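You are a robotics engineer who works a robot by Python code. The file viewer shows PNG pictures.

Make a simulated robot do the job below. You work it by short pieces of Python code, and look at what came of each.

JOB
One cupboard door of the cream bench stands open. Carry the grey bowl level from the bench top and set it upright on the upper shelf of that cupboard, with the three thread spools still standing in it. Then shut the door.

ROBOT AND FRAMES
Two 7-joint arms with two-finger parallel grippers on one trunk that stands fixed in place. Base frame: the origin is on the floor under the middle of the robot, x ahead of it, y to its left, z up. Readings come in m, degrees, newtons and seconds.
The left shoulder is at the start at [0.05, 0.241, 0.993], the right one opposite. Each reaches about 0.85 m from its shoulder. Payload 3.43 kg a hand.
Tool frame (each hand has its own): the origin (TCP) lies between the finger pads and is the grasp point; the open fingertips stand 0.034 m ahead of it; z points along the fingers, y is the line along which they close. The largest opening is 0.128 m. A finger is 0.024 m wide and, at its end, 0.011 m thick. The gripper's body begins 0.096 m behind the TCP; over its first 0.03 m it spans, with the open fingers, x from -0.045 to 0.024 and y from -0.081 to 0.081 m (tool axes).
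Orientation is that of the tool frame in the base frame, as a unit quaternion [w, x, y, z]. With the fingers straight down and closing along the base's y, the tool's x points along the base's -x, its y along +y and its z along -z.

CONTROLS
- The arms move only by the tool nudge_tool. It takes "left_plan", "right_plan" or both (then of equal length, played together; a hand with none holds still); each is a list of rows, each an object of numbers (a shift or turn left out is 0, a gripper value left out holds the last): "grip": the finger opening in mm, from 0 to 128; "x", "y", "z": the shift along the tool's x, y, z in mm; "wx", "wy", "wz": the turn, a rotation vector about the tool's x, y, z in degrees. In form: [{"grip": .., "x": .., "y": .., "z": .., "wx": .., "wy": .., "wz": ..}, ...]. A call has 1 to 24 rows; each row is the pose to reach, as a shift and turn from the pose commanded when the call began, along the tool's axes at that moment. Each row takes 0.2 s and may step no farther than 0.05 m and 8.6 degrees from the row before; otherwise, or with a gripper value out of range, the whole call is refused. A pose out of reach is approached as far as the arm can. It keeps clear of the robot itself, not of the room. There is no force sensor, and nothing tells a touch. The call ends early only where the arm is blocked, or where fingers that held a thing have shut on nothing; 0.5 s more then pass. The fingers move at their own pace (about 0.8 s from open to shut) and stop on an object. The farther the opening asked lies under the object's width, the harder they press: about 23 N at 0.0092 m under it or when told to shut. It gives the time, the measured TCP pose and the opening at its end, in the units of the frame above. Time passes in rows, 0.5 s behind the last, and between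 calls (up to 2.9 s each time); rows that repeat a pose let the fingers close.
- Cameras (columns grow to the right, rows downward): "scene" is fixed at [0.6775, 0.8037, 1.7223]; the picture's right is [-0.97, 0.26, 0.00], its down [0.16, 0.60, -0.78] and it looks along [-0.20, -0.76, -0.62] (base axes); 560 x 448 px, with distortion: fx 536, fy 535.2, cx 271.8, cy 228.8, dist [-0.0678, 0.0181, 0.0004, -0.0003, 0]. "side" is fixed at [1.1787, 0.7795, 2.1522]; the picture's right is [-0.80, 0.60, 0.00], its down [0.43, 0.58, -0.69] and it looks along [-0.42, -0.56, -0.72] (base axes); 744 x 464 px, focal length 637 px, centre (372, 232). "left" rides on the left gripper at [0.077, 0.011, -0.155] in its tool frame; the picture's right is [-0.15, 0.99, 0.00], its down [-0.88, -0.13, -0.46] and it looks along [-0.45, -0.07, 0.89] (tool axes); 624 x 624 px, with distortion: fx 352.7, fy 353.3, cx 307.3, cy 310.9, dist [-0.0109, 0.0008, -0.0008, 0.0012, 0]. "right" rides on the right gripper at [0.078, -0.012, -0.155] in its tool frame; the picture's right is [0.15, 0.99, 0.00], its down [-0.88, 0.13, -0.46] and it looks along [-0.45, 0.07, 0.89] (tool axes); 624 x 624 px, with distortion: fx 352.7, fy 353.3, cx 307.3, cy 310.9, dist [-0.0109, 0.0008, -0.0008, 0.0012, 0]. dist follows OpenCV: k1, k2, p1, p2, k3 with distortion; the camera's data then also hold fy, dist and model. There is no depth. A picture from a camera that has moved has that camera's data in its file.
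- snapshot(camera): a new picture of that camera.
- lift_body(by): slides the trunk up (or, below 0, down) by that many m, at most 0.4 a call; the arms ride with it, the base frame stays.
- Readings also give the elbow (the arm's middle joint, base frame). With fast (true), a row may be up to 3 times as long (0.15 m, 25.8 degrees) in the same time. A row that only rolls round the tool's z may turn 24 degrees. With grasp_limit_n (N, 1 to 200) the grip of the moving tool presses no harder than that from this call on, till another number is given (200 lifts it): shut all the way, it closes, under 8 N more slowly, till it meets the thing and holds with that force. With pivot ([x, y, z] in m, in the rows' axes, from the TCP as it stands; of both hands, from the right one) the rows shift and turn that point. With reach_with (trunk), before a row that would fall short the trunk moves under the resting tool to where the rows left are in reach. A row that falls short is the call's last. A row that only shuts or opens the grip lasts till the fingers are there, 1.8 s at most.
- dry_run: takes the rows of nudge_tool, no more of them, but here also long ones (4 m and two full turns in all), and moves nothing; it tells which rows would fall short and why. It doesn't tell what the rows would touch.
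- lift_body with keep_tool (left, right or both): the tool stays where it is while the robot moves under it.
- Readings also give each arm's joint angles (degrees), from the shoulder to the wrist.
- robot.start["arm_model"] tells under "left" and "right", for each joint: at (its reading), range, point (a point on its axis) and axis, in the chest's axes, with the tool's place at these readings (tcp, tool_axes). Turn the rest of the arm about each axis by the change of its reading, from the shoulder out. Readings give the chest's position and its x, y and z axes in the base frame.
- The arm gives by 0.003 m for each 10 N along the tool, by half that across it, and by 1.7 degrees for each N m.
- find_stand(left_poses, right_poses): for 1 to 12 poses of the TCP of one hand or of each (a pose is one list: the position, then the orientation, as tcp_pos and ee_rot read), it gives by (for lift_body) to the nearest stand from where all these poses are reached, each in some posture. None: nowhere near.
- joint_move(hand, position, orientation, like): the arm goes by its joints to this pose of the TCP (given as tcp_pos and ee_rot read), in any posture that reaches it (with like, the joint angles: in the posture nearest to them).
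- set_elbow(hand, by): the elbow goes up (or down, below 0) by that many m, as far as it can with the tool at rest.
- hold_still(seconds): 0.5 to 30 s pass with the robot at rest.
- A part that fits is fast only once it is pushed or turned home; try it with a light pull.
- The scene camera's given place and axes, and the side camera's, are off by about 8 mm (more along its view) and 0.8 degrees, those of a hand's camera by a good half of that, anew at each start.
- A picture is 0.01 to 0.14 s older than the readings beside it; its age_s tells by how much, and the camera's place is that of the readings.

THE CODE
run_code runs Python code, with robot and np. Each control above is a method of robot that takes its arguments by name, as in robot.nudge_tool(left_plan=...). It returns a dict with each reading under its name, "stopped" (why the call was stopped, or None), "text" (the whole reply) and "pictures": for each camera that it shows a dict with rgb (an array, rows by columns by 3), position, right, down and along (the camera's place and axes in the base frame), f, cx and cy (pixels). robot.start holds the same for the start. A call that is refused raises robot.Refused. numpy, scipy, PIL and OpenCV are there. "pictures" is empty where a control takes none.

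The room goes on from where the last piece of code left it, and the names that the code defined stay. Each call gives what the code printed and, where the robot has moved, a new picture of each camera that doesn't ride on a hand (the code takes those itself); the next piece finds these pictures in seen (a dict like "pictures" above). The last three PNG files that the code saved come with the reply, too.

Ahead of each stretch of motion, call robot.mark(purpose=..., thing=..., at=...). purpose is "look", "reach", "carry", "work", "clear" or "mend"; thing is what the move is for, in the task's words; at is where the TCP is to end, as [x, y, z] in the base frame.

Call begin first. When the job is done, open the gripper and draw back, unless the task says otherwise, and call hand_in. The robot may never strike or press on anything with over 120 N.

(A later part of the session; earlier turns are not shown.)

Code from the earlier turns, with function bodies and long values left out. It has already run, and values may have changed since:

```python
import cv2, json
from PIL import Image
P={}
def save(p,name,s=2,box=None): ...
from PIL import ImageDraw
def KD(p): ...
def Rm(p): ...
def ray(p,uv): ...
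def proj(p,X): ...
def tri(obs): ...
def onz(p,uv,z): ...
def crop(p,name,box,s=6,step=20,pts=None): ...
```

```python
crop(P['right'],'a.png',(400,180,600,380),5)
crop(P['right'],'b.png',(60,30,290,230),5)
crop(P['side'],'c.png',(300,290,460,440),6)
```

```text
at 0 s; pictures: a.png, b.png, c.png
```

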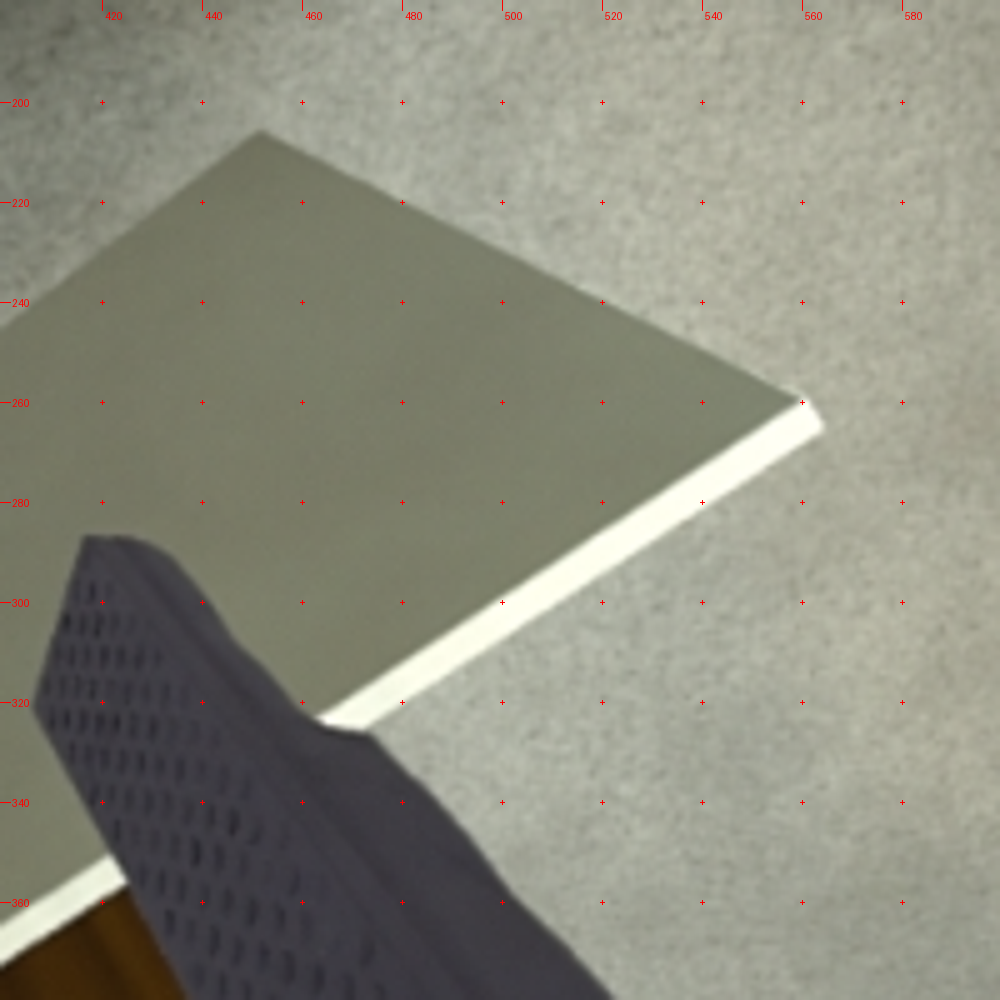

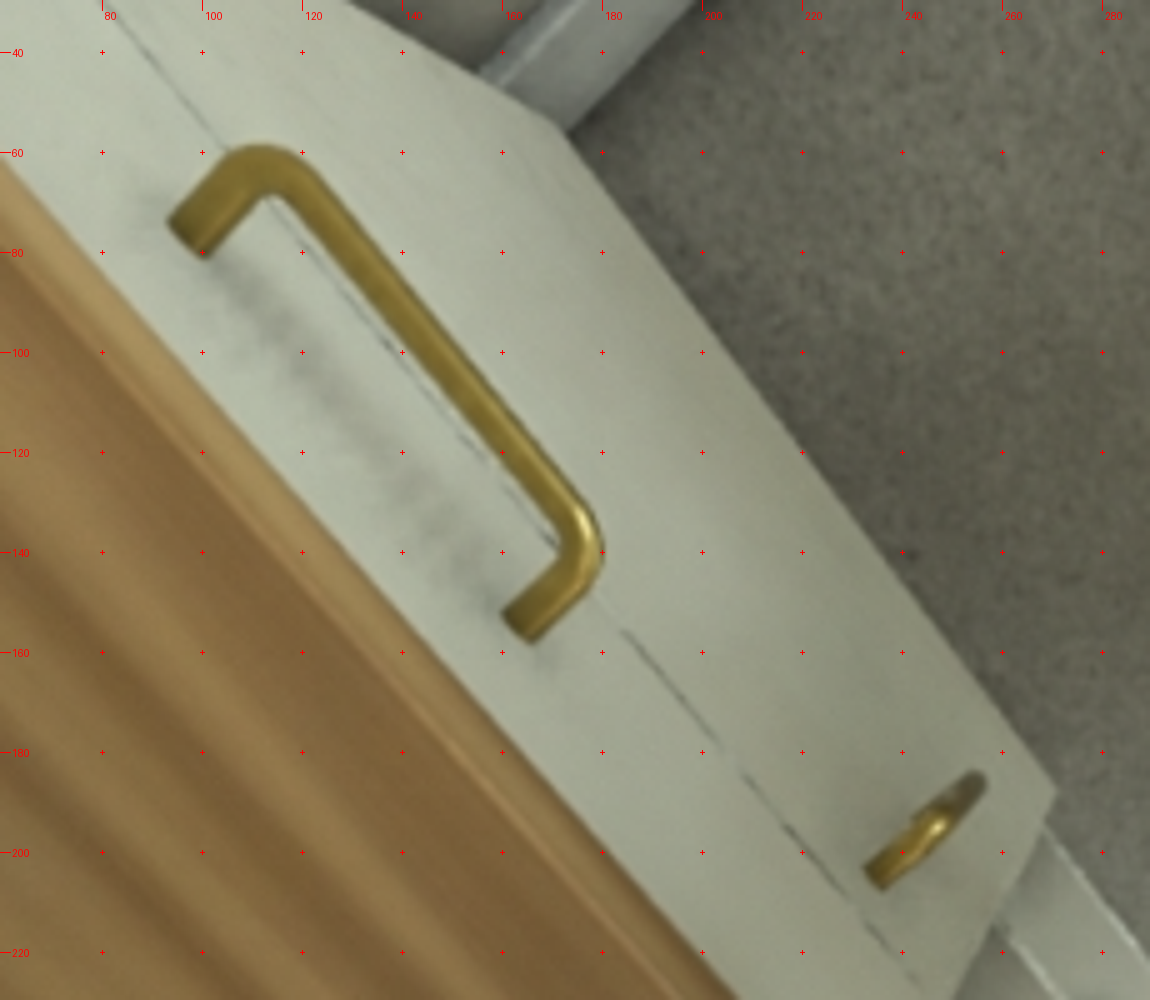

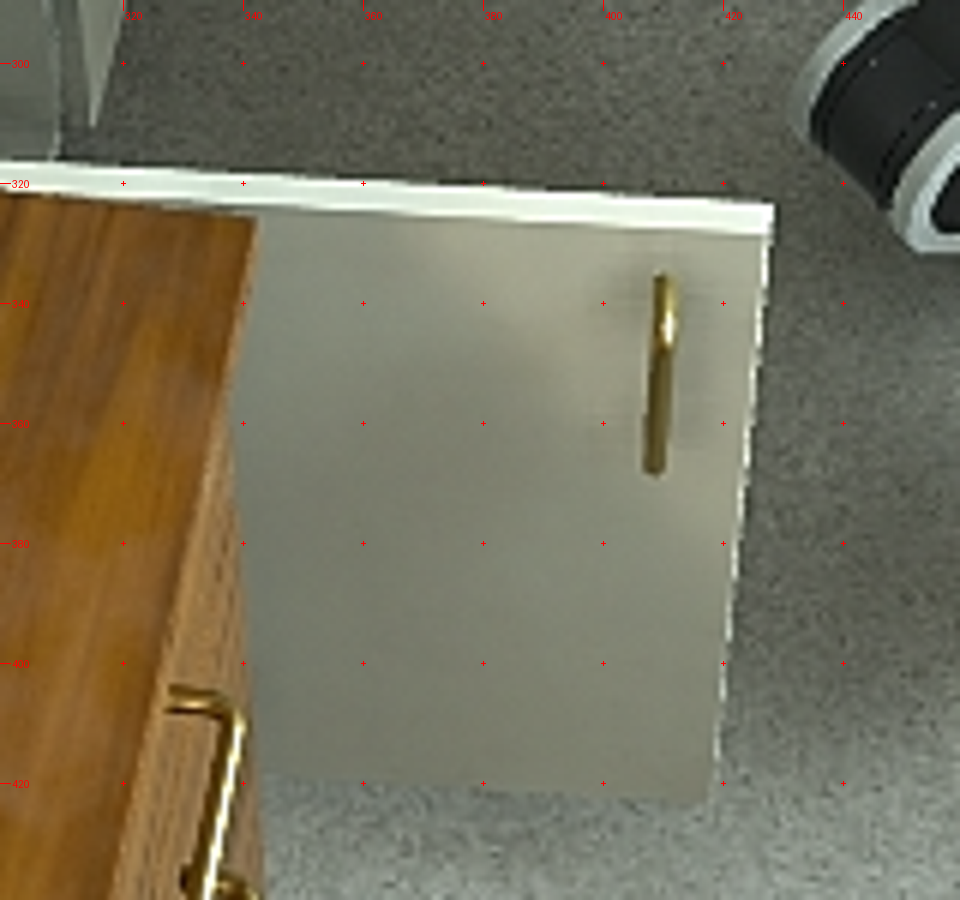

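```python
from scipy.optimize import least_squares
from scipy.spatial.transform import Rotation as Rot
def cv(box,s): return lambda x,y:(box[0]+x/s-.5,box[1]+y/s-.5)
sa=cv((120,130),6);sb=cv((220,140),6);ra=cv((190,170),5);la=cv((0,190),5);lb=cv((160,150),5);sc=cv((130,280),6);rb=cv((400,180),5);rc=cv((60,30),5);sd=cv((300,290),6)
OBS={
'sp_green':{'scene':sa(370,183),'side':sb(234,228),'right':ra(258,1088)},
'sp_purple':{'scene':sa(428,209),'side':sb(309,244),'right':ra(380,1038)},
'sp_yellow':{'scene':sa(345,226),'side':sb(240,282),'right':ra(379,1149),'left':la(70,1123)},
'h1_far':{'scene':sa(498,536),'side':sb(421,522),'right':ra(567,747),'left':la(430,696)},
'h1_near':{'scene':sa(349,670),'side':sb(365,696),'right':ra(755,966)},
'h2_near':{'scene':sa(851,221),'side':sb(555,105),'right':rc(517,630)},
'h2_far':{'scene':sa(956,128),'right':rc(187,240)},
'h3_top':{'scene':sa(746,519),'side':sb(530,416),'right':ra(225,180),'left':la(96,250)},
'h3_bot':{'scene':sa(751,680),'side':sb(545,561),'left':la(281,181)},
'cross':{'scene':sa(694,497),'side':sb(507,417),'right':ra(291,316),'left':la(135,358)},
'door2_bot':{'scene':sa(735,1180),'side':sb(575,1026),'right':ra(406,92),'left':la(722,82)},
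'door2_farbot':{'scene':sa(1055,792),'side':sb(696,555),'right':rc(556,120)},
'door_tip_in':{'scene':sc(1008,457),'side':sd(774,204),'right':rb(806,399),'left':lb(864,234)},
'door_tip_out':{'scene':sc(992,488),'side':sd(770,236),'right':rb(825,427),'left':lb(907,260)},
'door_bot_in':{'right':rb(260,129),'left':lb(807,90)},
'door_bot_out':{'side':sd(710,803),'left':lb(822,96)},
'door_hinge_in':{'scene':sc(117,100),'side':sb(316,1053),'right':ra(918,1062),'left':lb(312,1097)},
'drawer_bl':{'scene':sa(146,1019),'side':sb(299,1067),'right':ra(941,1092),'left':lb(338,1124)},
'top_corner':{'scene':sa(62,706),'side':sb(250,828)},
'shelf_far':{'scene':sa(672,858),'right':ra(347,232),'left':la(497,238),'side':sb(499,765)},
'shelf_near':{'right':ra(803,803),'left':lb(381,853)},
'floor_near':{'right':ra(759,607),'left':lb(447,667)},
'desk_corner':{'scene':sc(394,270),'side':sd(256,217),'left':lb(716,940)},
'dh_top':{'scene':sc(884,511),'side':sd(663,281)},
'desk_h1':{'scene':sc(110,741),'side':sd(171,698),'left':lb(1023,1041)},
}
for k,o in OBS.items():
    X,e=tri([(P[c],np.array(uv)) for c,uv in o.items()]); print(k,X.round(4),e)
def adj(p,x):
    q=dict(p); R=Rot.from_rotvec(x[3:6]).as_matrix()
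    q['position']=np.array(p['position'])+x[:3]
    for k in ['right','down','along']: q[k]=R@np.array(p[k])
    return q
cams=['scene','side','left','right']; names=list(OBS)
X0=np.array([tri([(P[c],np.array(uv)) for c,uv in OBS[k].items()])[0] for k in names])
def res(x):
    Q={c:adj(P[c],x[6*i:6*i+6]) for i,c in enumerate(cams)}
    X=x[24:].reshape(-1,3); r=[]
    for i,k in enumerate(names):
        for c,uv in OBS[k].items(): r+=list((proj(Q[c],X[i])[0]-uv)/0.5)
    for i,c in enumerate(cams):
        s=1 if i<2 else .55
        r+=list(x[6*i:6*i+3]/(.006*s))+list(x[6*i+3:6*i+6]/(np.radians(.55)*s))
    D=dict(zip(names,X))
    for a,b in [('h1_far','h1_near'),('h1_far','h2_near'),('h1_far','h2_far'),('door_tip_in','door_hinge_in'),('door2_bot','door2_farbot'),('door2_bot','door_bot_in')]:
        r.append((D[a][2]-D[b][2])/.001)
    for a,b in [('door_tip_in','door_bot_in'),('cross','door2_bot'),('h3_top','h3_bot')]:
        r+=list((D[a][:2]-D[b][:2])/.0015)
    return np.array(r)
s=least_squares(res,np.r_[np.zeros(24),X0.ravel()],loss='soft_l1',x_scale=.01)
Q={c:adj(P[c],s.x[6*i:6*i+6]) for i,c in enumerate(cams)}
CX={c:s.x[6*i:6*i+6] for i,c in enumerate(cams)}
for c in cams: print(c,CX[c][:3].round(4),np.degrees(CX[c][3:]).round(2))
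D=dict(zip(names,s.x[24:].reshape(-1,3)))
for k in names: print(k,D[k].round(4),[ (proj(Q[c],D[k])[0]-uv).round(1) for c,uv in OBS[k].items()])
```

```text
sp_green [ 0.5913 -0.5588  0.9151] [array([-1.6,  0.5]), array([ 0.5, -1.3]), array([ 1.1, -1.9])]
sp_purple [ 0.5681 -0.5264  0.9157] [array([-1.8,  0.6]), array([ 0.4, -1.4]), array([ 1.3, -2.2])]
sp_yellow [ 0.6084 -0.5232  0.9147] [array([-1.9,  0.6]), array([ 0.5, -1.4]), array([ 1.2, -2. ]), array([-0.2, -0.1])]
h1_far [ 0.5557 -0.4761  0.7544] [array([-1.9,  0.4]), array([-0.5, -1.2]), array([ 2.2, -2.5]), array([-0.3, -0.3])]
h1_near [ 0.6397 -0.3927  0.7522] [array([-1.7,  0.5]), array([-0.4, -1.4]), array([ 1.8, -2.4])]
h2_near [ 0.3194 -0.7099  0.7601] [array([-2.5,  0.3]), array([-0.1, -1.1]), array([ 2.9, -5.1])]
h2_far [ 0.2361 -0.7899  0.7663] [array([-2.5, -0.4]), array([ 2.3, -7. ])]
h3_top [ 0.4019 -0.6284  0.6238] [array([-2.2,  0.4]), array([-0.4, -1.1]), array([ 2.5, -4.2]), array([-0.1,  0.5])]
h3_bot [ 0.4    -0.6263  0.5048] [array([-1.2,  0.7]), array([ 0.3, -1.2]), array([ 0.6, -0.9])]
cross [ 0.4366 -0.5936  0.6709] [array([-2.1,  0.4]), array([-0.6, -1.3]), array([ 2.8, -4.2]), array([0.1, 0.5])]
door2_bot [ 0.4357 -0.6009  0.1022] [array([-2.6,  0.6]), array([-1.7, -1.3]), array([ 2.8, -3.5]), array([-0.2, -0.5])]
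door2_farbot [ 0.1174 -0.9193  0.0941] [array([-2.,  1.]), array([-1.3, -1.4]), array([ 2.5, -4.7])]
door_tip_in [0.4046 0.0079 0.6543] [array([-2. ,  0.7]), array([-2. , -0.1]), array([ 4.8, -3.5]), array([-0.4, -0.6])]
door_tip_out [0.4159 0.0213 0.6534] [array([-2.1,  1. ]), array([-1.4, -0.2]), array([ 4.4, -2.7]), array([-1. , -0.6])]
door_bot_in [0.4139 0.006  0.0679] [array([ 0.5, -1.4]), array([0.1, 1.5])]
door_bot_out [0.4109 0.018  0.0801] [array([-1. , -0.2]), array([ 0.7, -0.8])]
door_hinge_in [ 0.7441 -0.2867  0.6603] [array([-2.4,  1. ]), array([-1. , -1.9]), array([ 2.5, -1.9]), array([-0.8, -0.7])]
drawer_bl [ 0.757  -0.2759  0.6659] [array([-1.9,  0. ]), array([-0.3, -0.8]), array([ 1.6, -1.4]), array([-0.5, -0.7])]
top_corner [ 0.7603 -0.2661  0.8578] [array([-0.7,  1.3]), array([ 0.2, -1.4])]
shelf_far [ 0.4638 -0.6041  0.3943] [array([-2.9,  1.2]), array([ 2.4, -4.4]), array([2.2, 0.1]), array([-1.3, -3.2])]
shelf_near [ 0.7706 -0.3096  0.3867] [array([ 0.3, -1.4]), array([0.1, 1.5])]
floor_near [ 0.7687 -0.3118  0.101 ] [array([ 0.2, -1.2]), array([0.1, 1.2])]
desk_corner [ 0.636  -0.0781  0.7448] [array([-1.2,  0.1]), array([-0.1, -0.8]), array([ 0.8, -1.4])]
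dh_top [ 0.4479 -0.0106  0.6095] [array([-0.3,  0.7]), array([ 0. , -0.7])]
desk_h1 [0.773  0.0434 0.6422] [array([-0.6,  1. ]), array([-0.8, -1.5]), array([ 0.9, -0.9])]
scene [ 0.0005 -0.0018  0.0014] [ 0.35 -0.14  0.37]
side [-0.0005  0.0009 -0.0035] [-0.04 -0.15  0.  ]
left [ 0.0026  0.0024 -0.0014] [ 0.3  -0.05  0.09]
right [-0.0026 -0.0019  0.0021] [ 0.9   0.23 -0.04]
sp_green [ 0.597 -0.557  0.908] [array([0.2, 0.1]), array([0.1, 0.2]), array([-0.1,  0.1])]
sp_purple [ 0.5737 -0.5241  0.9091] [array([0. , 0.1]), array([ 0.1, -0. ]), array([-0.1,  0.1])]
sp_yellow [ 0.6142 -0.5207  0.9086] [array([-0.1,  0. ]), array([ 0.2, -0. ]), array([-0.1,  0.1]), array([ 0. , -0.1])]
h1_far [ 0.5608 -0.4719  0.7488] [array([ 0.1, -0.1]), array([-0.1,  0.1]), array([0.1, 0.3]), array([-0.2, -0.2])]
h1_near [ 0.6452 -0.3869  0.7487] [array([ 0., -0.]), array([-0. , -0.1]), array([0. , 0.1])]
h2_near [ 0.3227 -0.7109  0.7491] [array([-0. ,  0.1]), array([-0.1,  0.2]), array([-0. , -0.1])]
h2_far [ 0.2386 -0.7946  0.749 ] [array([-0.1,  0.3]), array([-0., -0.])]
h3_top [ 0.4063 -0.6252  0.6157] [array([0.1, 0.1]), array([0.1, 0.3]), array([ 0. , -0.1]), array([-0.1,  0.3])]
h3_bot [ 0.4068 -0.6251  0.4961] [array([0.2, 0. ]), array([-0. ,  0.1]), array([-0.1,  0. ])]
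cross [ 0.4412 -0.5911  0.6627] [array([0.1, 0.1]), array([-0.3,  0. ]), array([ 0.1, -0.5]), array([-0.1,  0.3])]
door2_bot [ 0.4407 -0.5917  0.0972] [array([-0.4,  0.2]), array([-0.4,  0.3]), array([ 0.2, -0.1]), array([-0. , -0.5])]
door2_farbot [ 0.1233 -0.9068  0.0968] [array([ 0.5, -0.4]), array([ 0.1, -0.8]), array([0.1, 0.5])]
door_tip_in [0.4087 0.015  0.6577] [array([ 0.2, -0.2]), array([-0.3, -0.1]), array([-0.1, -0.3]), array([0.4, 0.3])]
door_tip_out [0.4196 0.0288 0.657 ] [array([0.2, 0.1]), array([ 0.6, -0.2]), array([-0.2,  0.2]), array([-0. ,  0.1])]
door_bot_in [0.4093 0.0149 0.0972] [array([0., 0.]), array([ 0. , -0.2])]
door_bot_out [0.4167 0.0238 0.0836] [array([0.2, 0. ]), array([-0.1,  0.1])]
door_hinge_in [ 0.7494 -0.2797  0.6578] [array([-0.7,  0.5]), array([-0.2, -0.3]), array([ 0.5, -0.1]), array([-0.5, -0.2])]
drawer_bl [ 0.7619 -0.2686  0.6638] [array([-0.2, -0.5]), array([0.6, 0.8]), array([-0.1,  0.3]), array([-0.1, -0.3])]
top_corner [ 0.7675 -0.2591  0.8586] [array([-0.1,  0.1]), array([ 0. , -0.2])]
shelf_far [ 0.4676 -0.5972  0.3923] [array([-0.5, -0.1]), array([-0. , -0.9]), array([1.4, 0.1]), array([-0.1, -2.5])]
shelf_near [ 0.7663 -0.2981  0.3932] [array([ 0.1, -0.4]), array([0. , 0.4])]
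floor_near [ 0.7612 -0.2973  0.1164] [array([ 0., -0.]), array([0., 0.])]
desk_corner [ 0.642  -0.074   0.7425] [array([-0.3, -0.5]), array([0. , 0.2]), array([ 0.1, -0.3])]
dh_top [ 0.4557 -0.0064  0.6093] [array([ 0. , -0.1]), array([-0. ,  0.1])]
desk_h1 [0.7787 0.0483 0.641 ] [array([0.2, 0.1]), array([-0.5, -0.2]), array([ 0.2, -0. ])]
at 0 s; pictures: none, as the robot has not moved
```

```python
crop(P['scene'],'a.png',(148,138,218,196),16,10)
crop(P['side'],'b.png',(228,152,298,214),16,10)
crop(P['right'],'c.png',(192,325,322,430),9,10)
U=np.array([1,1,0])/2**.5; N=np.array([-1,1,0])/2**.5; Z=np.array([0,0,1.])
def toB(X): X=np.array(X); return np.stack([X@U,X@N,X@Z],-1)
def fromB(b): b=np.array(b,float); return b[...,0:1]*U+b[...,1:2]*N+b[...,2:3]*Z
for k in names: print(k,toB(D[k]).round(4))
```

```text
sp_green [ 0.0283 -0.816   0.908 ]
sp_purple [ 0.0351 -0.7763  0.9091]
sp_yellow [ 0.0661 -0.8025  0.9086]
h1_far [ 0.0628 -0.7302  0.7488]
h1_near [ 0.1826 -0.7298  0.7487]
h2_near [-0.2745 -0.7309  0.7491]
h2_far [-0.3932 -0.7306  0.749 ]
h3_top [-0.1548 -0.7293  0.6157]
h3_bot [-0.1544 -0.7297  0.4961]
cross [-0.106  -0.7299  0.6627]
door2_bot [-0.1068 -0.7301  0.0972]
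door2_farbot [-0.554  -0.7284  0.0968]
door_tip_in [ 0.2996 -0.2784  0.6577]
door_tip_out [ 0.3171 -0.2763  0.657 ]
door_bot_in [ 0.2999 -0.2789  0.0972]
door_bot_out [ 0.3115 -0.2778  0.0836]
door_hinge_in [ 0.3321 -0.7277  0.6578]
drawer_bl [ 0.3488 -0.7286  0.6638]
top_corner [ 0.3595 -0.7259  0.8586]
shelf_far [-0.0917 -0.7529  0.3923]
shelf_near [ 0.3311 -0.7526  0.3932]
floor_near [ 0.328  -0.7485  0.1164]
desk_corner [ 0.4017 -0.5063  0.7425]
dh_top [ 0.3177 -0.3267  0.6093]
desk_h1 [ 0.5848 -0.5165  0.641 ]
at 0 s; pictures: a.png, b.png, c.png
```

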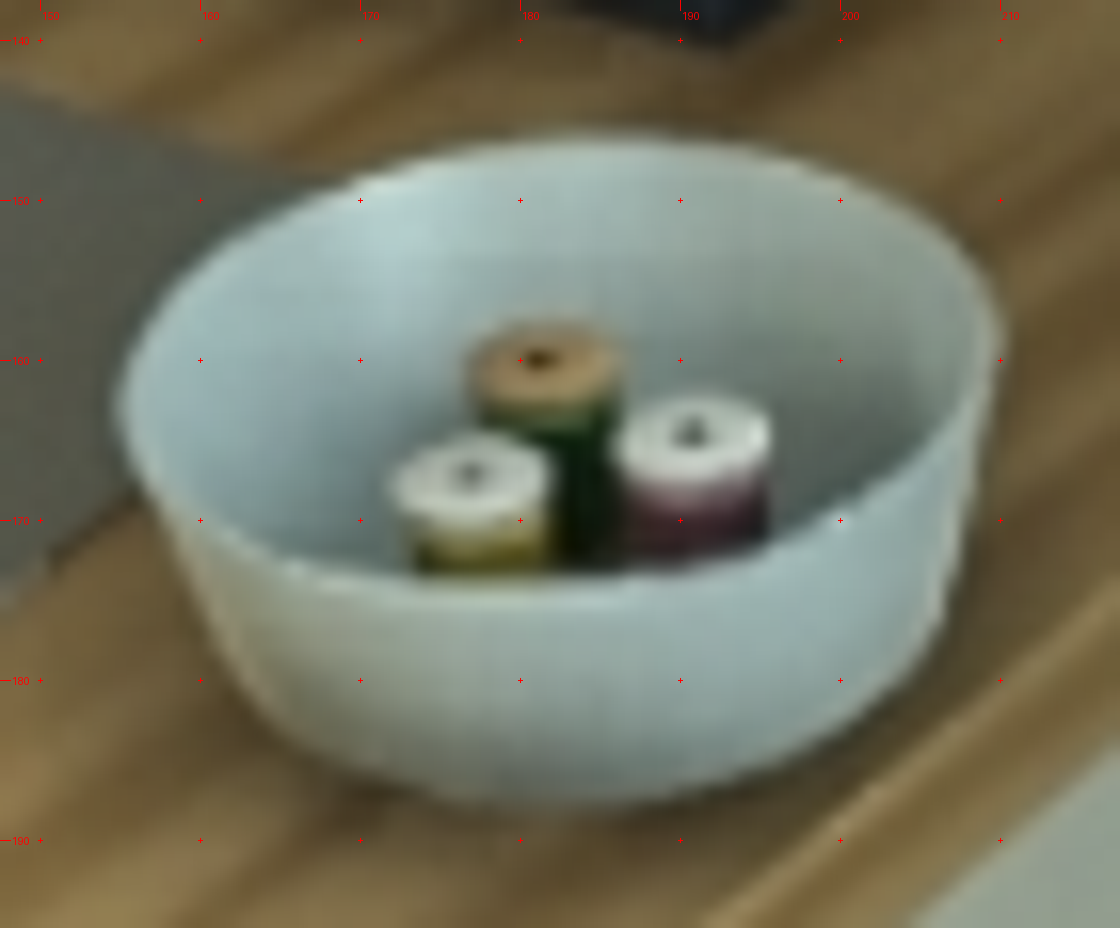

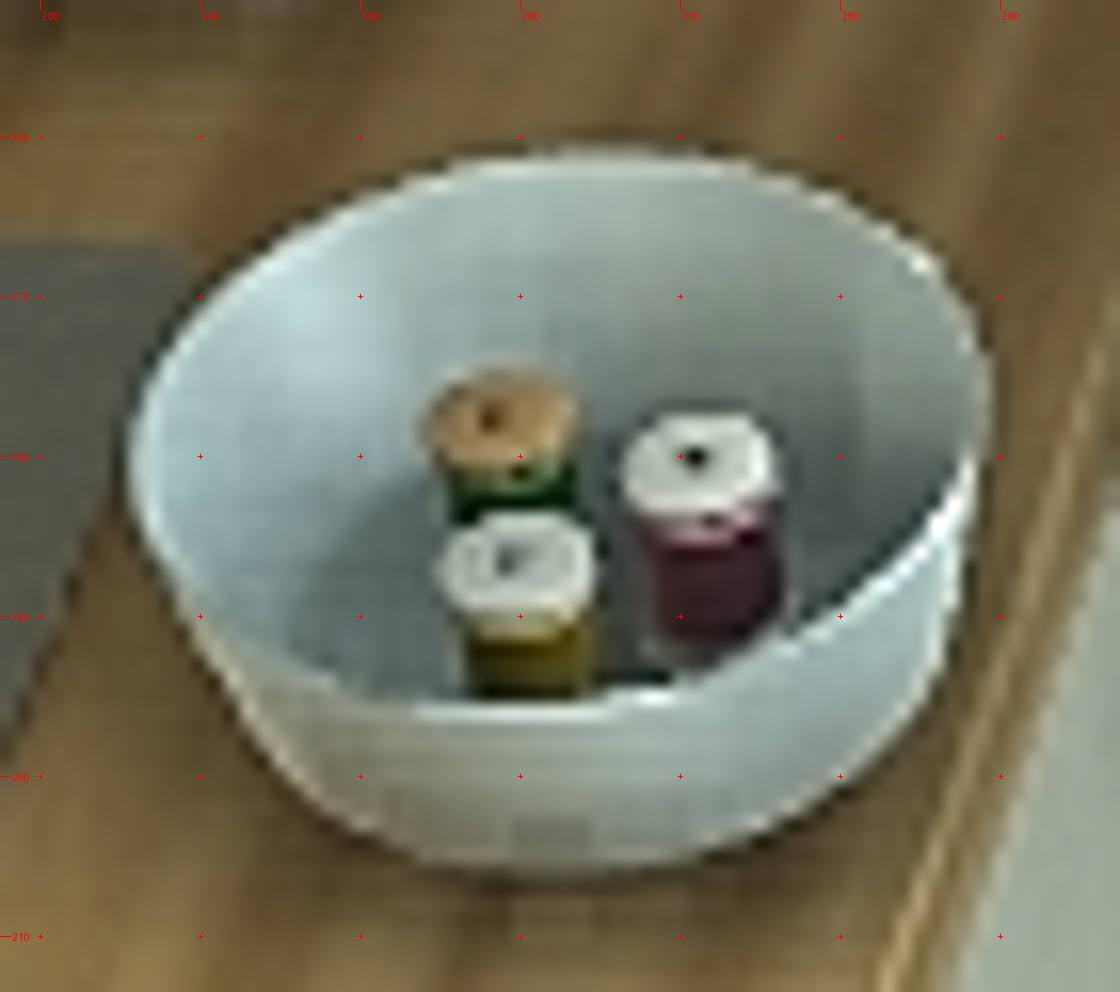

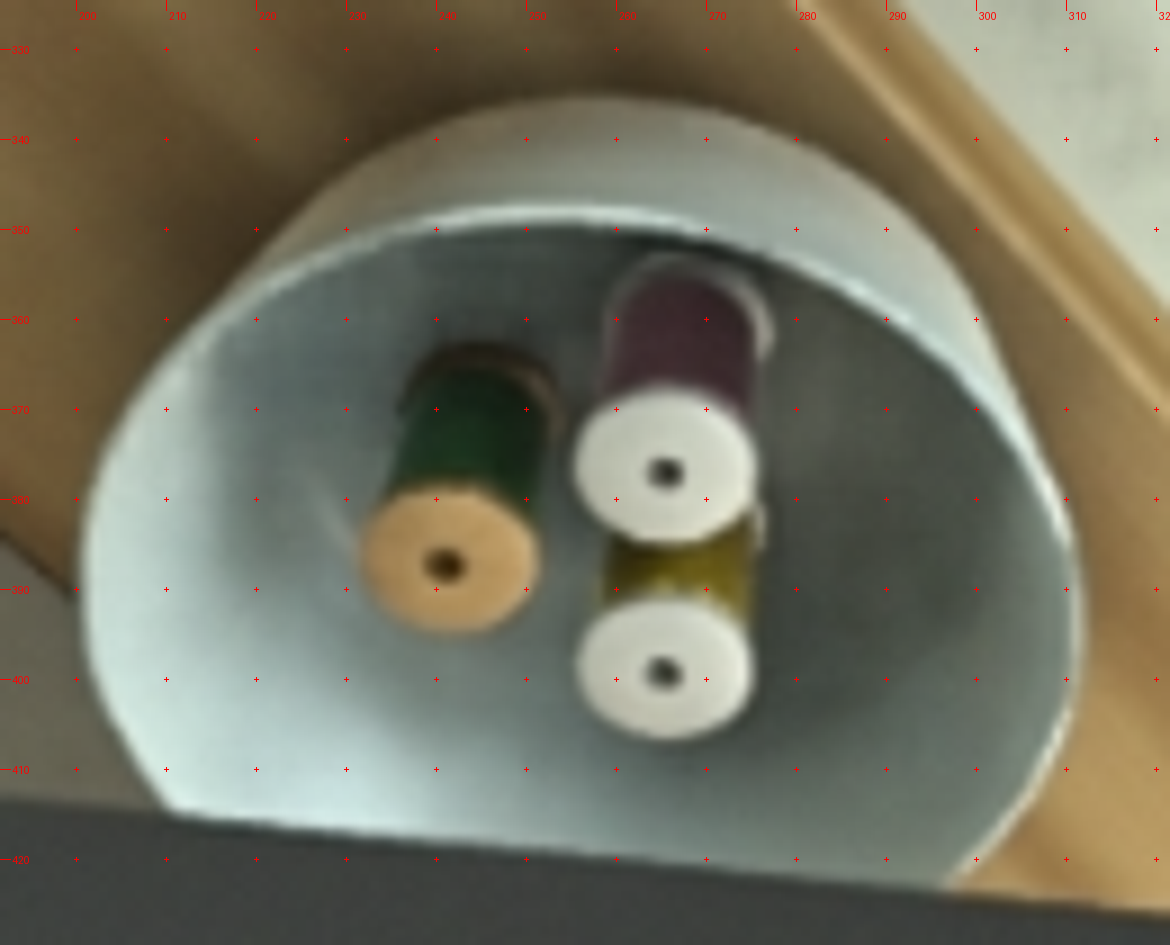

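```python
f1=cv((148,138),16);f2=cv((228,152),16);f3=cv((192,325),9)
rim={'scene':[f1(*p) for p in [(115,410),(160,305),(250,228),(360,178),(480,143),(600,133),(750,143),(880,185),(965,250),(1003,335),(300,582),(420,605),(560,609),(680,592),(200,522)]],
'side':[f2(*p) for p in [(128,460),(165,355),(260,255),(400,185),(580,150),(740,160),(860,205),(945,275),(992,390),(950,530),(830,635),(660,705),(540,720),(430,718)]],
'right':[f3(*p) for p in [(80,590),(100,465),(170,358),(300,258),(430,213),(550,202),(680,215),(800,255),(920,330),(1020,440),(1085,620),(1065,740),(1000,838),(110,715),(160,798)]]}
def rr(x):
    r=[]
    for c,l in rim.items():
        for uv in l: r.append(np.linalg.norm(onz(Q[c],uv,x[2])[:2]-x[:2])-x[3])
    return np.array(r)*1000
s2=least_squares(rr,[.595,-.534,.92,.08]);print(s2.x,toB(s2.x[:3]),s2.fun.round(1))
BC=s2.x[:3].copy();BR=s2.x[3]
sil={'scene':[f1(*p) for p in [(175,545),(215,640),(270,722),(380,782),(540,808),(700,790),(840,725),(935,630),(965,520)]],
'side':[f2(*p) for p in [(200,640),(280,770),(380,845),(540,876),(700,852),(840,770),(935,665),(962,570)]],
'right':[f3(*p) for p in [(260,255),(340,175),(450,118),(590,95),(720,110),(850,165),(950,255),(1005,365)]],
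'left':[la(*p) for p in [(10,830),(100,843),(180,880),(240,930),(285,995)]]}
zs=np.arange(.856,.93,.004)
for c,l in sil.items():
    R=np.array([[np.linalg.norm(onz(Q[c],uv,z)[:2]-BC[:2]) for z in zs] for uv in l])
    print(c,(R.min(0)*1000).round(1))
print(zs)
# bench top height from other points
for nm,o in {'paper':[(Q['scene'],sa(70,345)),(Q['side'],sb(10,466))],'paper2':[(Q['side'],sb(122,165)),(Q['right'],(244/1.5-.5,541/1.5-.5))]}.items(): print(nm,tri([(a,np.array(b)) for a,b in o]))
for k in ['sp_green','sp_purple','sp_yellow']: print(k,toB(D[k]-BC))
print(np.linalg.norm(onz(Q['right'],f3(575,465),.909)-onz(Q['right'],f3(757,465),.909)))
```

```text
[ 0.59540488 -0.53325774  0.9218322   0.07865296] [ 0.04394466 -0.79808499  0.9218322 ] [ 0.  -1.   0.   0.6  2.8  2.4  2.5  1.3  0.1  0.3  1.7  2.   3.   3.
 -1.8 -0.7 -1.1 -0.5 -0.5 -0.2  0.5  0.1 -0.4 -0.4  0.1 -0.1  0.5 -0.
  0.4 -1.1 -0.8 -1.  -0.2  0.1 -0.2 -0.4 -1.  -2.  -2.5 -1.4 -1.  -1.5
 -1.1 -0.9]
scene [45.2 50.9 56.7 61.5 65.5 67.5 68.2 69.4 70.  71.1 71.9 72.4 73.5 75.1
 77.2 79.8 82.8 86.2 89.9]
side [48.6 52.8 56.2 59.2 62.5 65.8 68.3 69.1 69.9 70.9 71.6 72.4 73.4 74.8
 76.3 78.1 80.2 82.4 84.8]
right [56.9 59.3 61.7 64.1 66.5 67.2 68.  68.8 69.8 70.9 72.1 73.3 74.7 76.1
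 77.6 79.2 80.9 82.6 84.4]
left [ 48.4  52.9  57.5  62.1  65.9  69.7  72.9  76.3  79.8  83.5  87.4  91.3
  95.4  99.5 103.8 108.  112.4 116.8 121.2]
[0.856 0.86  0.864 0.868 0.872 0.876 0.88  0.884 0.888 0.892 0.896 0.9
 0.904 0.908 0.912 0.916 0.92  0.924 0.928]
paper (array([ 0.74950094, -0.51493547,  0.868063  ]), [array([ 0. , -0.1]), array([0. , 0.1])])
paper2 (array([ 0.59810007, -0.68242103,  0.86458413]), [array([0.1, 0. ]), array([-0.1,  0.1])])
sp_green [-0.01561912 -0.0179007  -0.01381084]
sp_purple [-0.00884432  0.02181468 -0.01273121]
sp_yellow [ 0.02212404 -0.00440014 -0.01327884]
0.028231372193380913
at 0 s; pictures: none, as the robot has not moved
```

```python
AM=robot.start['arm_model']
def fk(hand,q,cz):
    m=AM[hand];R=np.eye(3);t=np.array([0.0006,-0.0006,cz]);pts=[]
    for i in range(7):
        a=np.array(m['axis'][i]);a=a/np.linalg.norm(a);p=np.array(m['point'][i])
        pts.append(R@p+t)
        Ri=Rot.from_rotvec(a*np.radians(q[i]-m['at'][i])).as_matrix()
        t=R@(p-Ri@p)+t;R=R@Ri
    return R@np.array(m['tcp'])+t,R@np.array(m['tool_axes']).T,np.array(pts)
def ik(hand,pos,Rt,q0,cz,w=1e-4):
    rg=np.array(AM[hand]['range']);q0=np.clip(q0,rg[:,0]+.01,rg[:,1]-.01)
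    def f(q):
        p,R,_=fk(hand,q,cz)
        return np.r_[p-pos,.3*Rot.from_matrix(R@Rt.T).as_rotvec(),w*(q-q0)]
    s=least_squares(f,q0,bounds=(rg[:,0],rg[:,1]));return s.x,np.linalg.norm(s.fun[:6])
def quat(R): q=Rot.from_matrix(R).as_quat(); return [q[3],q[0],q[1],q[2]]
def qR(q): return Rot.from_quat([q[1],q[2],q[3],q[0]]).as_matrix()
def grasp(alpha,theta,wall=13.4,h=.038,C=None,Rr=.078):
    C=BC if C is None else C
    a,t,w=np.radians([alpha,theta,wall])
    er=np.cos(a)*U+np.sin(a)*N; et=np.sin(a)*U-np.cos(a)*N
    dw=-np.cos(w)*Z-np.sin(w)*er; y=np.cos(w)*er-np.sin(w)*Z
    z=np.sin(t)*dw+np.cos(t)*et; x=np.cross(y,z)
    sA=-h/np.tan(t); sB=.024*np.sin(t); s0=(sA+sB)/2
    sag=((sB-sA)/2)**2/(2*.073)
    corner=C+Rr*er+dw*h-s0*et-y*(.003+sag)/2
    return corner-.012*x-.034*z,np.array([x,y,z]).T
q0=np.array(robot.start['right_joint angles'])
for al in [25,35,45]:
  for cz in [.835,.90]:
    pg,Rg=grasp(al,45)
    print('alpha',al,'cz',cz,toB(pg).round(3),toB(Rg.T).round(2).tolist())
    q=q0.copy();pp=np.array(robot.start['right_tcp_pos'])+[0,0,cz-.9936];Rp=qR(robot.start['right_ee_rot'])
    for nm,p in [('pre',pg-.09*Rg[:,2]),('g',pg),('out',pg+fromB([0,.22,.02])),('mid',pg+fromB([0,.22,-.2])),('low',pg+fromB([0.02,.2,-.44])),('in',pg+fromB([.04,-.06,-.467]))]:
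        rv=Rot.from_matrix(Rg@Rp.T).as_rotvec()
        for t in np.linspace(0,1,7)[1:]:
            q,e=ik('right',pp+(p-pp)*t,Rot.from_rotvec(rv*t).as_matrix()@Rp,q,cz)
        pp=p;Rp=Rg
        pts=fk('right',q,cz)[2]
        print('  ',nm,q.round(0),round(e,4),'elbow',toB(pts[3]).round(2),'wrist',toB(pts[5]).round(2))
pg,Rg=grasp(35,45)
print(robot.find_stand(right_poses=[list(p)+quat(Rg) for p in [pg,pg+fromB([0,.22,.02]),pg+fromB([0,.22,-.2]),pg+fromB([.04,-.06,-.467])]])['text'])
```

```text
alpha 25 cz 0.835 [ 0.108 -0.763  0.917] [[-0.45, 0.57, -0.69], [0.88, 0.41, -0.23], [0.15, -0.71, -0.69]]
   pre [152. -23. 125.  82.  47.  52. 147.] 0.0003 elbow [ 0.04 -0.24  1.09] wrist [ 0.06 -0.53  1.14]
   g [142. -16. 127.  77.  49.  44. 146.] 0.0 elbow [ 0.05 -0.3   1.07] wrist [ 0.07 -0.6   1.08]
   out [170. -23. 147.  94.  27.  52. 161.] 0.0791 elbow [-0.01 -0.18  1.12] wrist [ 0.07 -0.47  1.13]
   mid [155. -23. 147. 135. 119.  30.  68.] 0.0861 elbow [ 0.04 -0.23  1.09] wrist [-0.01 -0.44  0.89]
   low [105. -23. 147. 114. 164.  41.  50.] 0.0822 elbow [ 0.14 -0.33  0.89] wrist [ 0.03 -0.48  0.66]
   in [ 89.   0. 147.  56. 151.   5.  56.] 0.0002 elbow [ 0.08 -0.43  0.81] wrist [ 0.11 -0.65  0.61]
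alpha 25 cz 0.9 [ 0.108 -0.763  0.917] [[-0.45, 0.57, -0.69], [0.88, 0.41, -0.23], [0.15, -0.71, -0.69]]
   pre [153. -23. 133.  93.  47.  39. 144.] 0.0002 elbow [ 0.04 -0.23  1.15] wrist [ 0.06 -0.53  1.14]
   g [142. -15. 135.  85.  50.  31. 143.] 0.0 elbow [ 0.05 -0.3   1.13] wrist [ 0.07 -0.6   1.08]
   out [170. -23. 147. 111.  42.  37. 143.] 0.0845 elbow [-0.01 -0.18  1.18] wrist [ 0.03 -0.47  1.12]
   mid [141. -23. 147. 136. 141.  39.  53.] 0.0859 elbow [ 0.08 -0.27  1.11] wrist [-0.01 -0.44  0.89]
   low [ 97. -23. 147. 104. 164.  34.  54.] 0.0835 elbow [ 0.15 -0.33  0.92] wrist [ 0.06 -0.48  0.67]
   in [ 76.   3. 145.  40. 146.   1.  66.] 0.0005 elbow [ 0.06 -0.44  0.81] wrist [ 0.11 -0.65  0.61]
alpha 35 cz 0.835 [ 0.101 -0.752  0.917] [[-0.54, 0.49, -0.69], [0.8, 0.56, -0.23], [0.27, -0.67, -0.69]]
   pre [151. -23. 116.  87.  63.  58. 125.] 0.0004 elbow [ 0.05 -0.24  1.09] wrist [ 0.01 -0.53  1.14]
   g [141. -17. 120.  81.  67.  50. 124.] 0.0 elbow [ 0.06 -0.29  1.06] wrist [ 0.04 -0.59  1.08]
   out [170. -23. 145.  97.  36.  51. 145.] 0.084 elbow [-0.01 -0.18  1.12] wrist [ 0.05 -0.47  1.12]
   mid [157. -23. 147. 140. 124.  37.  54.] 0.065 elbow [ 0.04 -0.22  1.09] wrist [-0.03 -0.42  0.88]
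   low [104. -23. 147. 120. 164.  53.  42.] 0.0654 elbow [ 0.14 -0.33  0.89] wrist [ 0.01 -0.46  0.65]
   in [ 89.  -1. 142.  63. 144.  19.  58.] 0.0002 elbow [ 0.08 -0.43  0.82] wrist [ 0.08 -0.65  0.61]
alpha 35 cz 0.9 [ 0.101 -0.752  0.917] [[-0.54, 0.49, -0.69], [0.8, 0.56, -0.23], [0.27, -0.67, -0.69]]
   pre [153. -23. 125.  98.  65.  46. 118.] 0.0002 elbow [ 0.04 -0.23  1.15] wrist [ 0.01 -0.53  1.14]
   g [142. -15. 129.  90.  71.  38. 116.] 0.0 elbow [ 0.05 -0.3   1.13] wrist [ 0.04 -0.59  1.08]
   out [170. -23. 147. 115.  55.  36. 123.] 0.0785 elbow [-0.01 -0.18  1.18] wrist [ 0.02 -0.46  1.1 ]
   mid [141. -23. 147. 141. 142.  47.  43.] 0.0647 elbow [ 0.08 -0.27  1.12] wrist [-0.03 -0.42  0.88]
   low [ 97. -23. 147. 110. 164.  46.  45.] 0.0712 elbow [ 0.15 -0.33  0.92] wrist [ 0.03 -0.47  0.67]
   in [ 70.  -5. 117.  49. 146.  22.  86.] 0.0003 elbow [ 0.07 -0.41  0.78] wrist [ 0.08 -0.65  0.61]
alpha 45 cz 0.835 [ 0.092 -0.743  0.917] [[-0.62, 0.38, -0.69], [0.69, 0.69, -0.23], [0.38, -0.62, -0.69]]
   pre [144. -22. 102.  88.  78.  72. 106.] 0.0001 elbow [ 0.06 -0.27  1.07] wrist [-0.03 -0.54  1.14]
   g [135. -17. 107.  84.  85.  64. 106.] 0.0 elbow [ 0.07 -0.31  1.04] wrist [ 0.   -0.6   1.08]
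   out [170. -23. 136. 103.  54.  58. 117.] 0.0826 elbow [-0.01 -0.18  1.12] wrist [-0.01 -0.48  1.12]
   mid [158. -23. 147. 144. 124.  43.  45.] 0.0407 elbow [ 0.03 -0.21  1.1 ] wrist [-0.04 -0.41  0.88]
   low [103. -23. 147. 124. 164.  62.  34.] 0.044 elbow [ 0.15 -0.33  0.88] wrist [-0.01 -0.44  0.65]
   in [ 89.   1. 139.  66. 141.  32.  54.] 0.0002 elbow [ 0.07 -0.44  0.82] wrist [ 0.04 -0.66  0.61]
alpha 45 cz 0.9 [ 0.092 -0.743  0.917] [[-0.62, 0.38, -0.69], [0.69, 0.69, -0.23], [0.38, -0.62, -0.69]]
   pre [144. -23. 110.  99.  82.  63.  98.] 0.0002 elbow [ 0.06 -0.26  1.13] wrist [-0.03 -0.54  1.14]
   g [135. -18. 115.  92.  89.  55.  97.] 0.0 elbow [ 0.07 -0.31  1.11] wrist [ 0.   -0.6   1.08]
   out [170. -23. 142. 120.  69.  42.  99.] 0.0738 elbow [-0.01 -0.18  1.18] wrist [-0.01 -0.46  1.09]
   mid [141. -23. 147. 144. 141.  53.  35.] 0.0404 elbow [ 0.08 -0.27  1.12] wrist [-0.04 -0.41  0.88]
   low [ 95. -23. 147. 115. 164.  56.  36.] 0.0545 elbow [ 0.15 -0.33  0.91] wrist [ 0.01 -0.45  0.67]
   in [ 78.   4. 139.  53. 147.  28.  53.] 0.0002 elbow [ 0.05 -0.44  0.82] wrist [ 0.04 -0.66  0.61]
by: -0.1
at 0 s; pictures: scene, side
```

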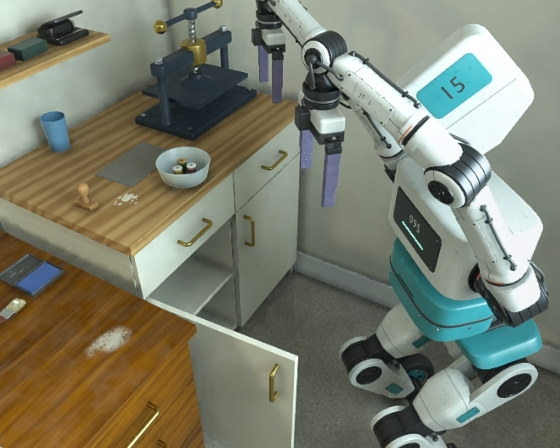

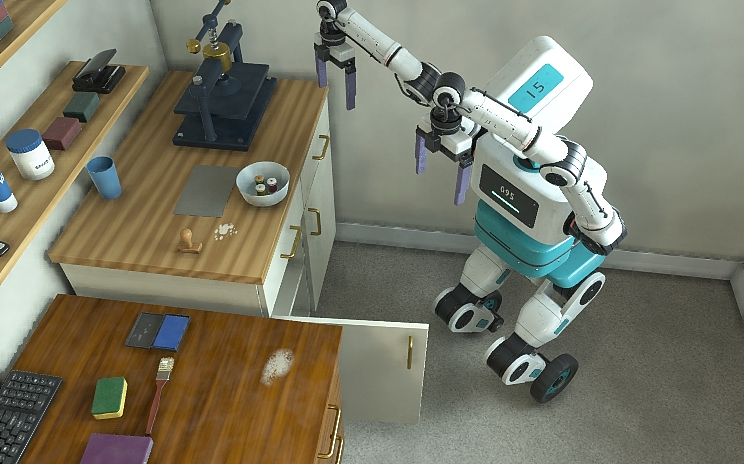

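```python
def rows_from(p0,R0,poses,grips=None):
    rows=[]
    for i,(p,R) in enumerate(poses):
        d=R0.T@(np.array(p)-p0)*1000; w=np.degrees(Rot.from_matrix(R0.T@R).as_rotvec())
        r=dict(x=float(d[0]),y=float(d[1]),z=float(d[2]),wx=float(w[0]),wy=float(w[1]),wz=float(w[2]))
        if grips is not None and grips[i] is not None: r['grip']=float(grips[i])
        rows.append(r)
    return rows
p0=np.array(robot.start['right_tcp_pos']);R0=qR(robot.start['right_ee_rot'])
def bowlpose(u,n,z,al,th=45): return grasp(al,th,C=fromB([u,n,z]))
for dz in [-.16,-.10]:
  for al,uo,alo in [(45,.04,45),(50,-.0,60),(60,-.03,65)]:
    pg,Rg=grasp(al,45)
    L=[(pg-.09*Rg[:,2],Rg),(pg,Rg),(pg+.02*Z,Rg),bowlpose(uo,-.585,.94,alo),bowlpose(uo,-.585,.72,alo),bowlpose(uo+.04,-.585,.49,alo),bowlpose(.08,-.72,.475,50),bowlpose(.09,-.855,.455,40)]
    r=robot.dry_run(right_plan=rows_from(p0+dz*Z,R0,L))
    print(dz,al,uo,alo,r['text'],[k for k in r])
```

```text
-0.16 45 0.04 45 right hand would fall short: row 4, 5, 6, 7, 8 (row 4: the arm would meet the robot's body; short by 0.105 m and 0.0 degrees; another posture of the arm reaches the last pose; with reach_with the robot looks for a place from which the rows are in reach) ['stopped', 'text', 'right hand would fall short', 'pictures']
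-0.16 50 -0.0 60 right hand would fall short: row 4, 5, 6, 7 (row 4: the arm would meet the robot's body; short by 0.096 m and 4.0 degrees; another posture of the arm reaches the last pose; with reach_with the robot looks for a place from which the rows are in reach) ['stopped', 'text', 'right hand would fall short', 'pictures']
-0.16 60 -0.03 65 right hand would fall short: row 4, 5, 6 (row 4: the arm would meet the robot's body; short by 0.076 m and 2.0 degrees; another posture of the arm reaches the last pose; with reach_with the robot looks for a place from which the rows are in reach) ['stopped', 'text', 'right hand would fall short', 'pictures']
-0.1 45 0.04 45 right hand would fall short: row 4, 5, 6, 7, 8 (row 4: the arm would meet the robot's body; short by 0.093 m and 0.0 degrees; another posture of the arm reaches the last pose; with reach_with the robot looks for a place from which the rows are in reach) ['stopped', 'text', 'right hand would fall short', 'pictures']
-0.1 50 -0.0 60 right hand would fall short: row 4, 5, 6, 7, 8 (row 4: the arm would meet the robot's body; short by 0.082 m and 4.0 degrees; another posture of the arm reaches the last pose; with reach_with the robot looks for a place from which the rows are in reach) ['stopped', 'text', 'right hand would fall short', 'pictures']
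-0.1 60 -0.03 65 right hand would fall short: row 4, 5, 6, 8 (row 4: the arm would meet the robot's body; short by 0.056 m and 1.0 degrees; another posture of the arm reaches the last pose; with reach_with the robot looks for a place from which the rows are in reach) ['stopped', 'text', 'right hand would fall short', 'pictures']
at 0 s; pictures: scene, side
```

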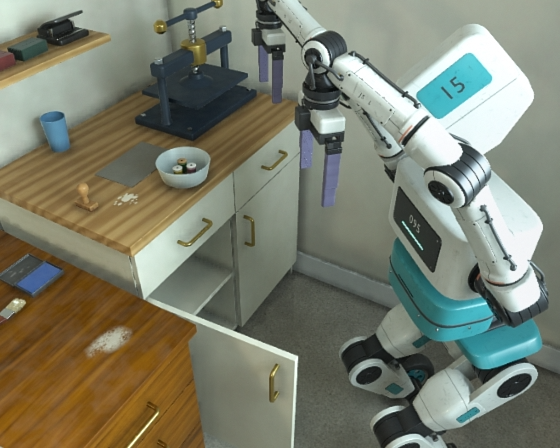

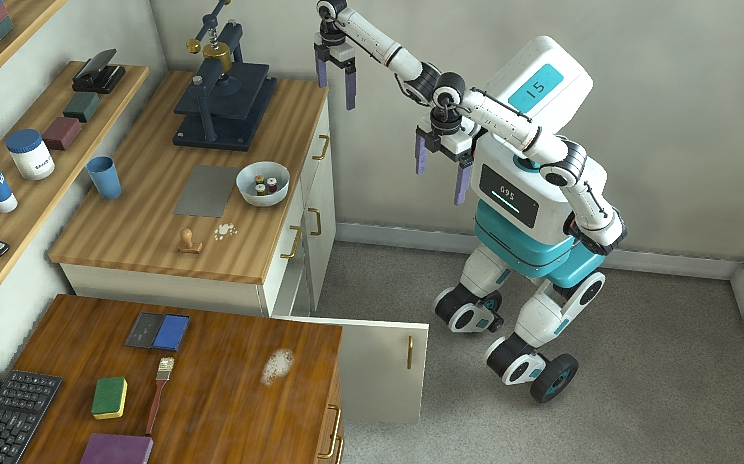

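```python
def swivel(hand,q,cz):
    pts=fk(hand,q,cz)[2];S,E,W=pts[1],pts[3],pts[5]
    a=(W-S)/np.linalg.norm(W-S);d=-Z+a*a[2];d/=np.linalg.norm(d);o=np.cross(d,a)  # o: to the right seen from shoulder
    return np.degrees(np.arctan2((E-S)@o,(E-S)@d))
def jac(hand,q,cz):
    m=AM[hand];R=np.eye(3);t=np.array([0.0006,-0.0006,cz]);pts=[];ax=[]
    for i in range(7):
        a=np.array(m['axis'][i]);a=a/np.linalg.norm(a);p=np.array(m['point'][i])
        pts.append(R@p+t);ax.append(R@a)
        Ri=cv2.Rodrigues(a*np.radians(q[i]-m['at'][i]))[0]
        t=R@(p-Ri@p)+t;R=R@Ri
    T=R@np.array(m['tcp'])+t;pts=np.array(pts);ax=np.array(ax)
    return T,R@np.array(m['tool_axes']).T,np.vstack([np.cross(ax,T-pts).T,ax.T]),pts
def nik(hand,pos,Rt,q,cz,it=30):
    q=q.copy()
    for _ in range(it):
        T,R,J,_p=jac(hand,q,cz);e=np.r_[pos-T,Rot.from_matrix(Rt@R.T).as_rotvec()]
        if np.linalg.norm(e)<1e-4:break
        dq=J.T@np.linalg.solve(J@J.T+1e-4*np.eye(6),e);dq*=min(1,.3/np.abs(dq).max());q+=np.degrees(dq)
    return q,np.linalg.norm(e)
def manifold(hand,pos,Rt,q,cz,n=260):
    q,e=nik(hand,pos,Rt,q,cz,80);out=[];v0=None
    for i in range(n):
        J=jac(hand,q,cz)[2];v=np.linalg.svd(J)[2][-1]
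        if v0 is not None and v@v0<0:v=-v
        v0=v;q,e=nik(hand,pos,Rt,q+4*v,cz,5);out.append((swivel(hand,q,cz),(q+180)%360-180))
    return out
def show(pos,Rt,cz,sws=(-90,-60,-30,0,30,60,90,120)):
    M=manifold('right',pos,Rt,q0,cz);rg=np.array(AM['right']['range'])
    for sw in sws:
        s_,q=min(M,key=lambda m:abs(m[0]-sw));mg=np.minimum(q-rg[:,0],rg[:,1]-q).min()
        print('    sw',round(s_),q.round(0),'margin',round(mg),'elbow',fk('right',q,cz)[2][3].round(2))
for nm,(p,R),cz in [('g',grasp(35,45),.9936),('out',bowlpose(.04,-.585,.94,35),.9936),('mid',bowlpose(.06,-.585,.78,35),.9936),('low',bowlpose(.08,-.585,.49,35),.84),('in',bowlpose(.09,-.855,.455,35),.84)]:
    print(nm);show(p,R,cz)
```

```text
g
    sw -90 [ 99. -27.  86.  98. 117.  67. 108.] margin -4 elbow [ 0.33 -0.12  1.04]
    sw -60 [ 76. -20.  56.  98. 134.  86. 121.] margin 3 elbow [ 0.34 -0.15  0.93]
    sw -30 [ 60.  -3.  32.  98. 154.  99. 140.] margin 10 elbow [ 0.33 -0.23  0.85]
    sw 0 [ 52.  17.  13.  98. 178. 105. 162.] margin -14 elbow [ 0.3  -0.33  0.83]
    sw 30 [  51.   39.   -7.   98. -156.  100. -174.] margin -2 elbow [ 0.25 -0.44  0.86]
    sw 59 [  62.   59.  -36.   98. -136.   88. -156.] margin 16 elbow [ 0.21 -0.5   0.93]
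    sw 90 [ 111.   68. -101.   98. -119.   69. -142.] margin 30 elbow [ 0.18 -0.52  1.04]
    sw 120 [ 148.   54. -154.   98. -105.   48. -132.] margin -7 elbow [ 0.17 -0.49  1.14]
out
    sw -90 [112. -65.  88. 137. 105.  68. 107.] margin -42 elbow [0.19 0.03 1.05]
    sw -59 [ 65. -51.  35. 137. 114.  96. 116.] margin -28 elbow [ 0.24 -0.01  0.92]
    sw -30 [ 51. -26.  14. 137. 128. 119. 131.] margin -4 elbow [ 0.28 -0.11  0.83]
    sw -1 [ 47.   0.   1. 137. 156. 137. 158.] margin -22 elbow [ 0.29 -0.24  0.8 ]
    sw 30 [  50.   28.  -12.  137. -162.  138. -159.] margin -23 elbow [ 0.27 -0.38  0.83]
    sw 60 [  64.   53.  -34.  137. -131.  122. -128.] margin -7 elbow [ 0.23 -0.48  0.92]
    sw 90 [ 113.   67.  -90.  137. -115.   99. -112.] margin 7 elbow [ 0.18 -0.52  1.05]
    sw 120 [ 163.   53. -147.  137. -105.   72. -102.] margin 0 elbow [ 0.12 -0.48  1.18]
mid
    sw -90 [ 76. -69.  88. 137. 140.  56. 103.] margin -46 elbow [0.18 0.04 0.96]
    sw -60 [ 26. -54.  31. 137. 140.  75. 126.] margin -31 elbow [0.15 0.   0.83]
    sw -29 [ 13. -27.  10. 137. 148.  92. 150.] margin -4 elbow [ 0.13 -0.1   0.73]
    sw -1 [ 11.  -1.  -2. 137. 161. 103. 174.] margin -2 elbow [ 0.13 -0.23  0.69]
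    sw 30 [  16.   27.  -16.  137.  180.  108. -156.] margin -16 elbow [ 0.14 -0.38  0.73]
    sw 60 [  31.   51.  -38.  137. -162.  104. -127.] margin 2 elbow [ 0.17 -0.48  0.83]
    sw 90 [  79.   64.  -91.  137. -148.   92. -101.] margin 7 elbow [ 0.2  -0.51  0.96]
    sw 119 [ 124.   51. -142.  137. -140.   75.  -79.] margin 5 elbow [ 0.23 -0.48  1.09]
low
    sw -90 [ 49. -63.  83. 122. 164.  43. 100.] margin -40 elbow [0.17 0.03 0.74]
    sw -60 [  8. -49.  33. 122. 155.  53. 134.] margin -26 elbow [ 0.1  -0.02  0.63]
    sw -29 [ -4. -24.  10. 122. 154.  65. 162.] margin -1 elbow [ 0.05 -0.12  0.56]
    sw 0 [  -5.    0.   -5.  122.  159.   75. -173.] margin -1 elbow [ 0.05 -0.24  0.53]
    sw 29 [   1.   25.  -21.  122.  168.   82. -148.] margin -4 elbow [ 0.07 -0.36  0.56]
    sw 61 [  20.   47.  -49.  122.  180.   85. -120.] margin -16 elbow [ 0.14 -0.46  0.64]
    sw 91 [  60.   55.  -96.  122. -169.   83.  -93.] margin -5 elbow [ 0.22 -0.48  0.74]
    sw 121 [  95.   43. -139.  122. -159.   75.  -67.] margin 5 elbow [ 0.29 -0.44  0.85]
in
    sw -90 [ 68. -13.  98.  62. 144.  34. 105.] margin 10 elbow [ 0.33 -0.19  0.72]
    sw -60 [ 53. -11.  69.  62. 153.  42. 126.] margin 11 elbow [ 0.3  -0.2   0.66]
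    sw -30 [ 41.  -3.  41.  62. 164.  48. 146.] margin 0 elbow [ 0.26 -0.24  0.61]
    sw 1 [ 33.  11.  15.  62. 176.  50. 168.] margin -12 elbow [ 0.23 -0.31  0.6 ]
    sw 30 [  33.   25.  -10.   62. -171.   50. -173.] margin -7 elbow [ 0.22 -0.37  0.61]
    sw 61 [  41.   40.  -41.   62. -159.   46. -152.] margin 5 elbow [ 0.22 -0.43  0.66]
    sw 90 [  58.   47.  -79.   62. -149.   39. -132.] margin 15 elbow [ 0.24 -0.46  0.72]
    sw 119 [  79.   45. -119.   62. -142.   30. -109.] margin 22 elbow [ 0.28 -0.45  0.79]
at 0 s; pictures: none, as the robot has not moved
```

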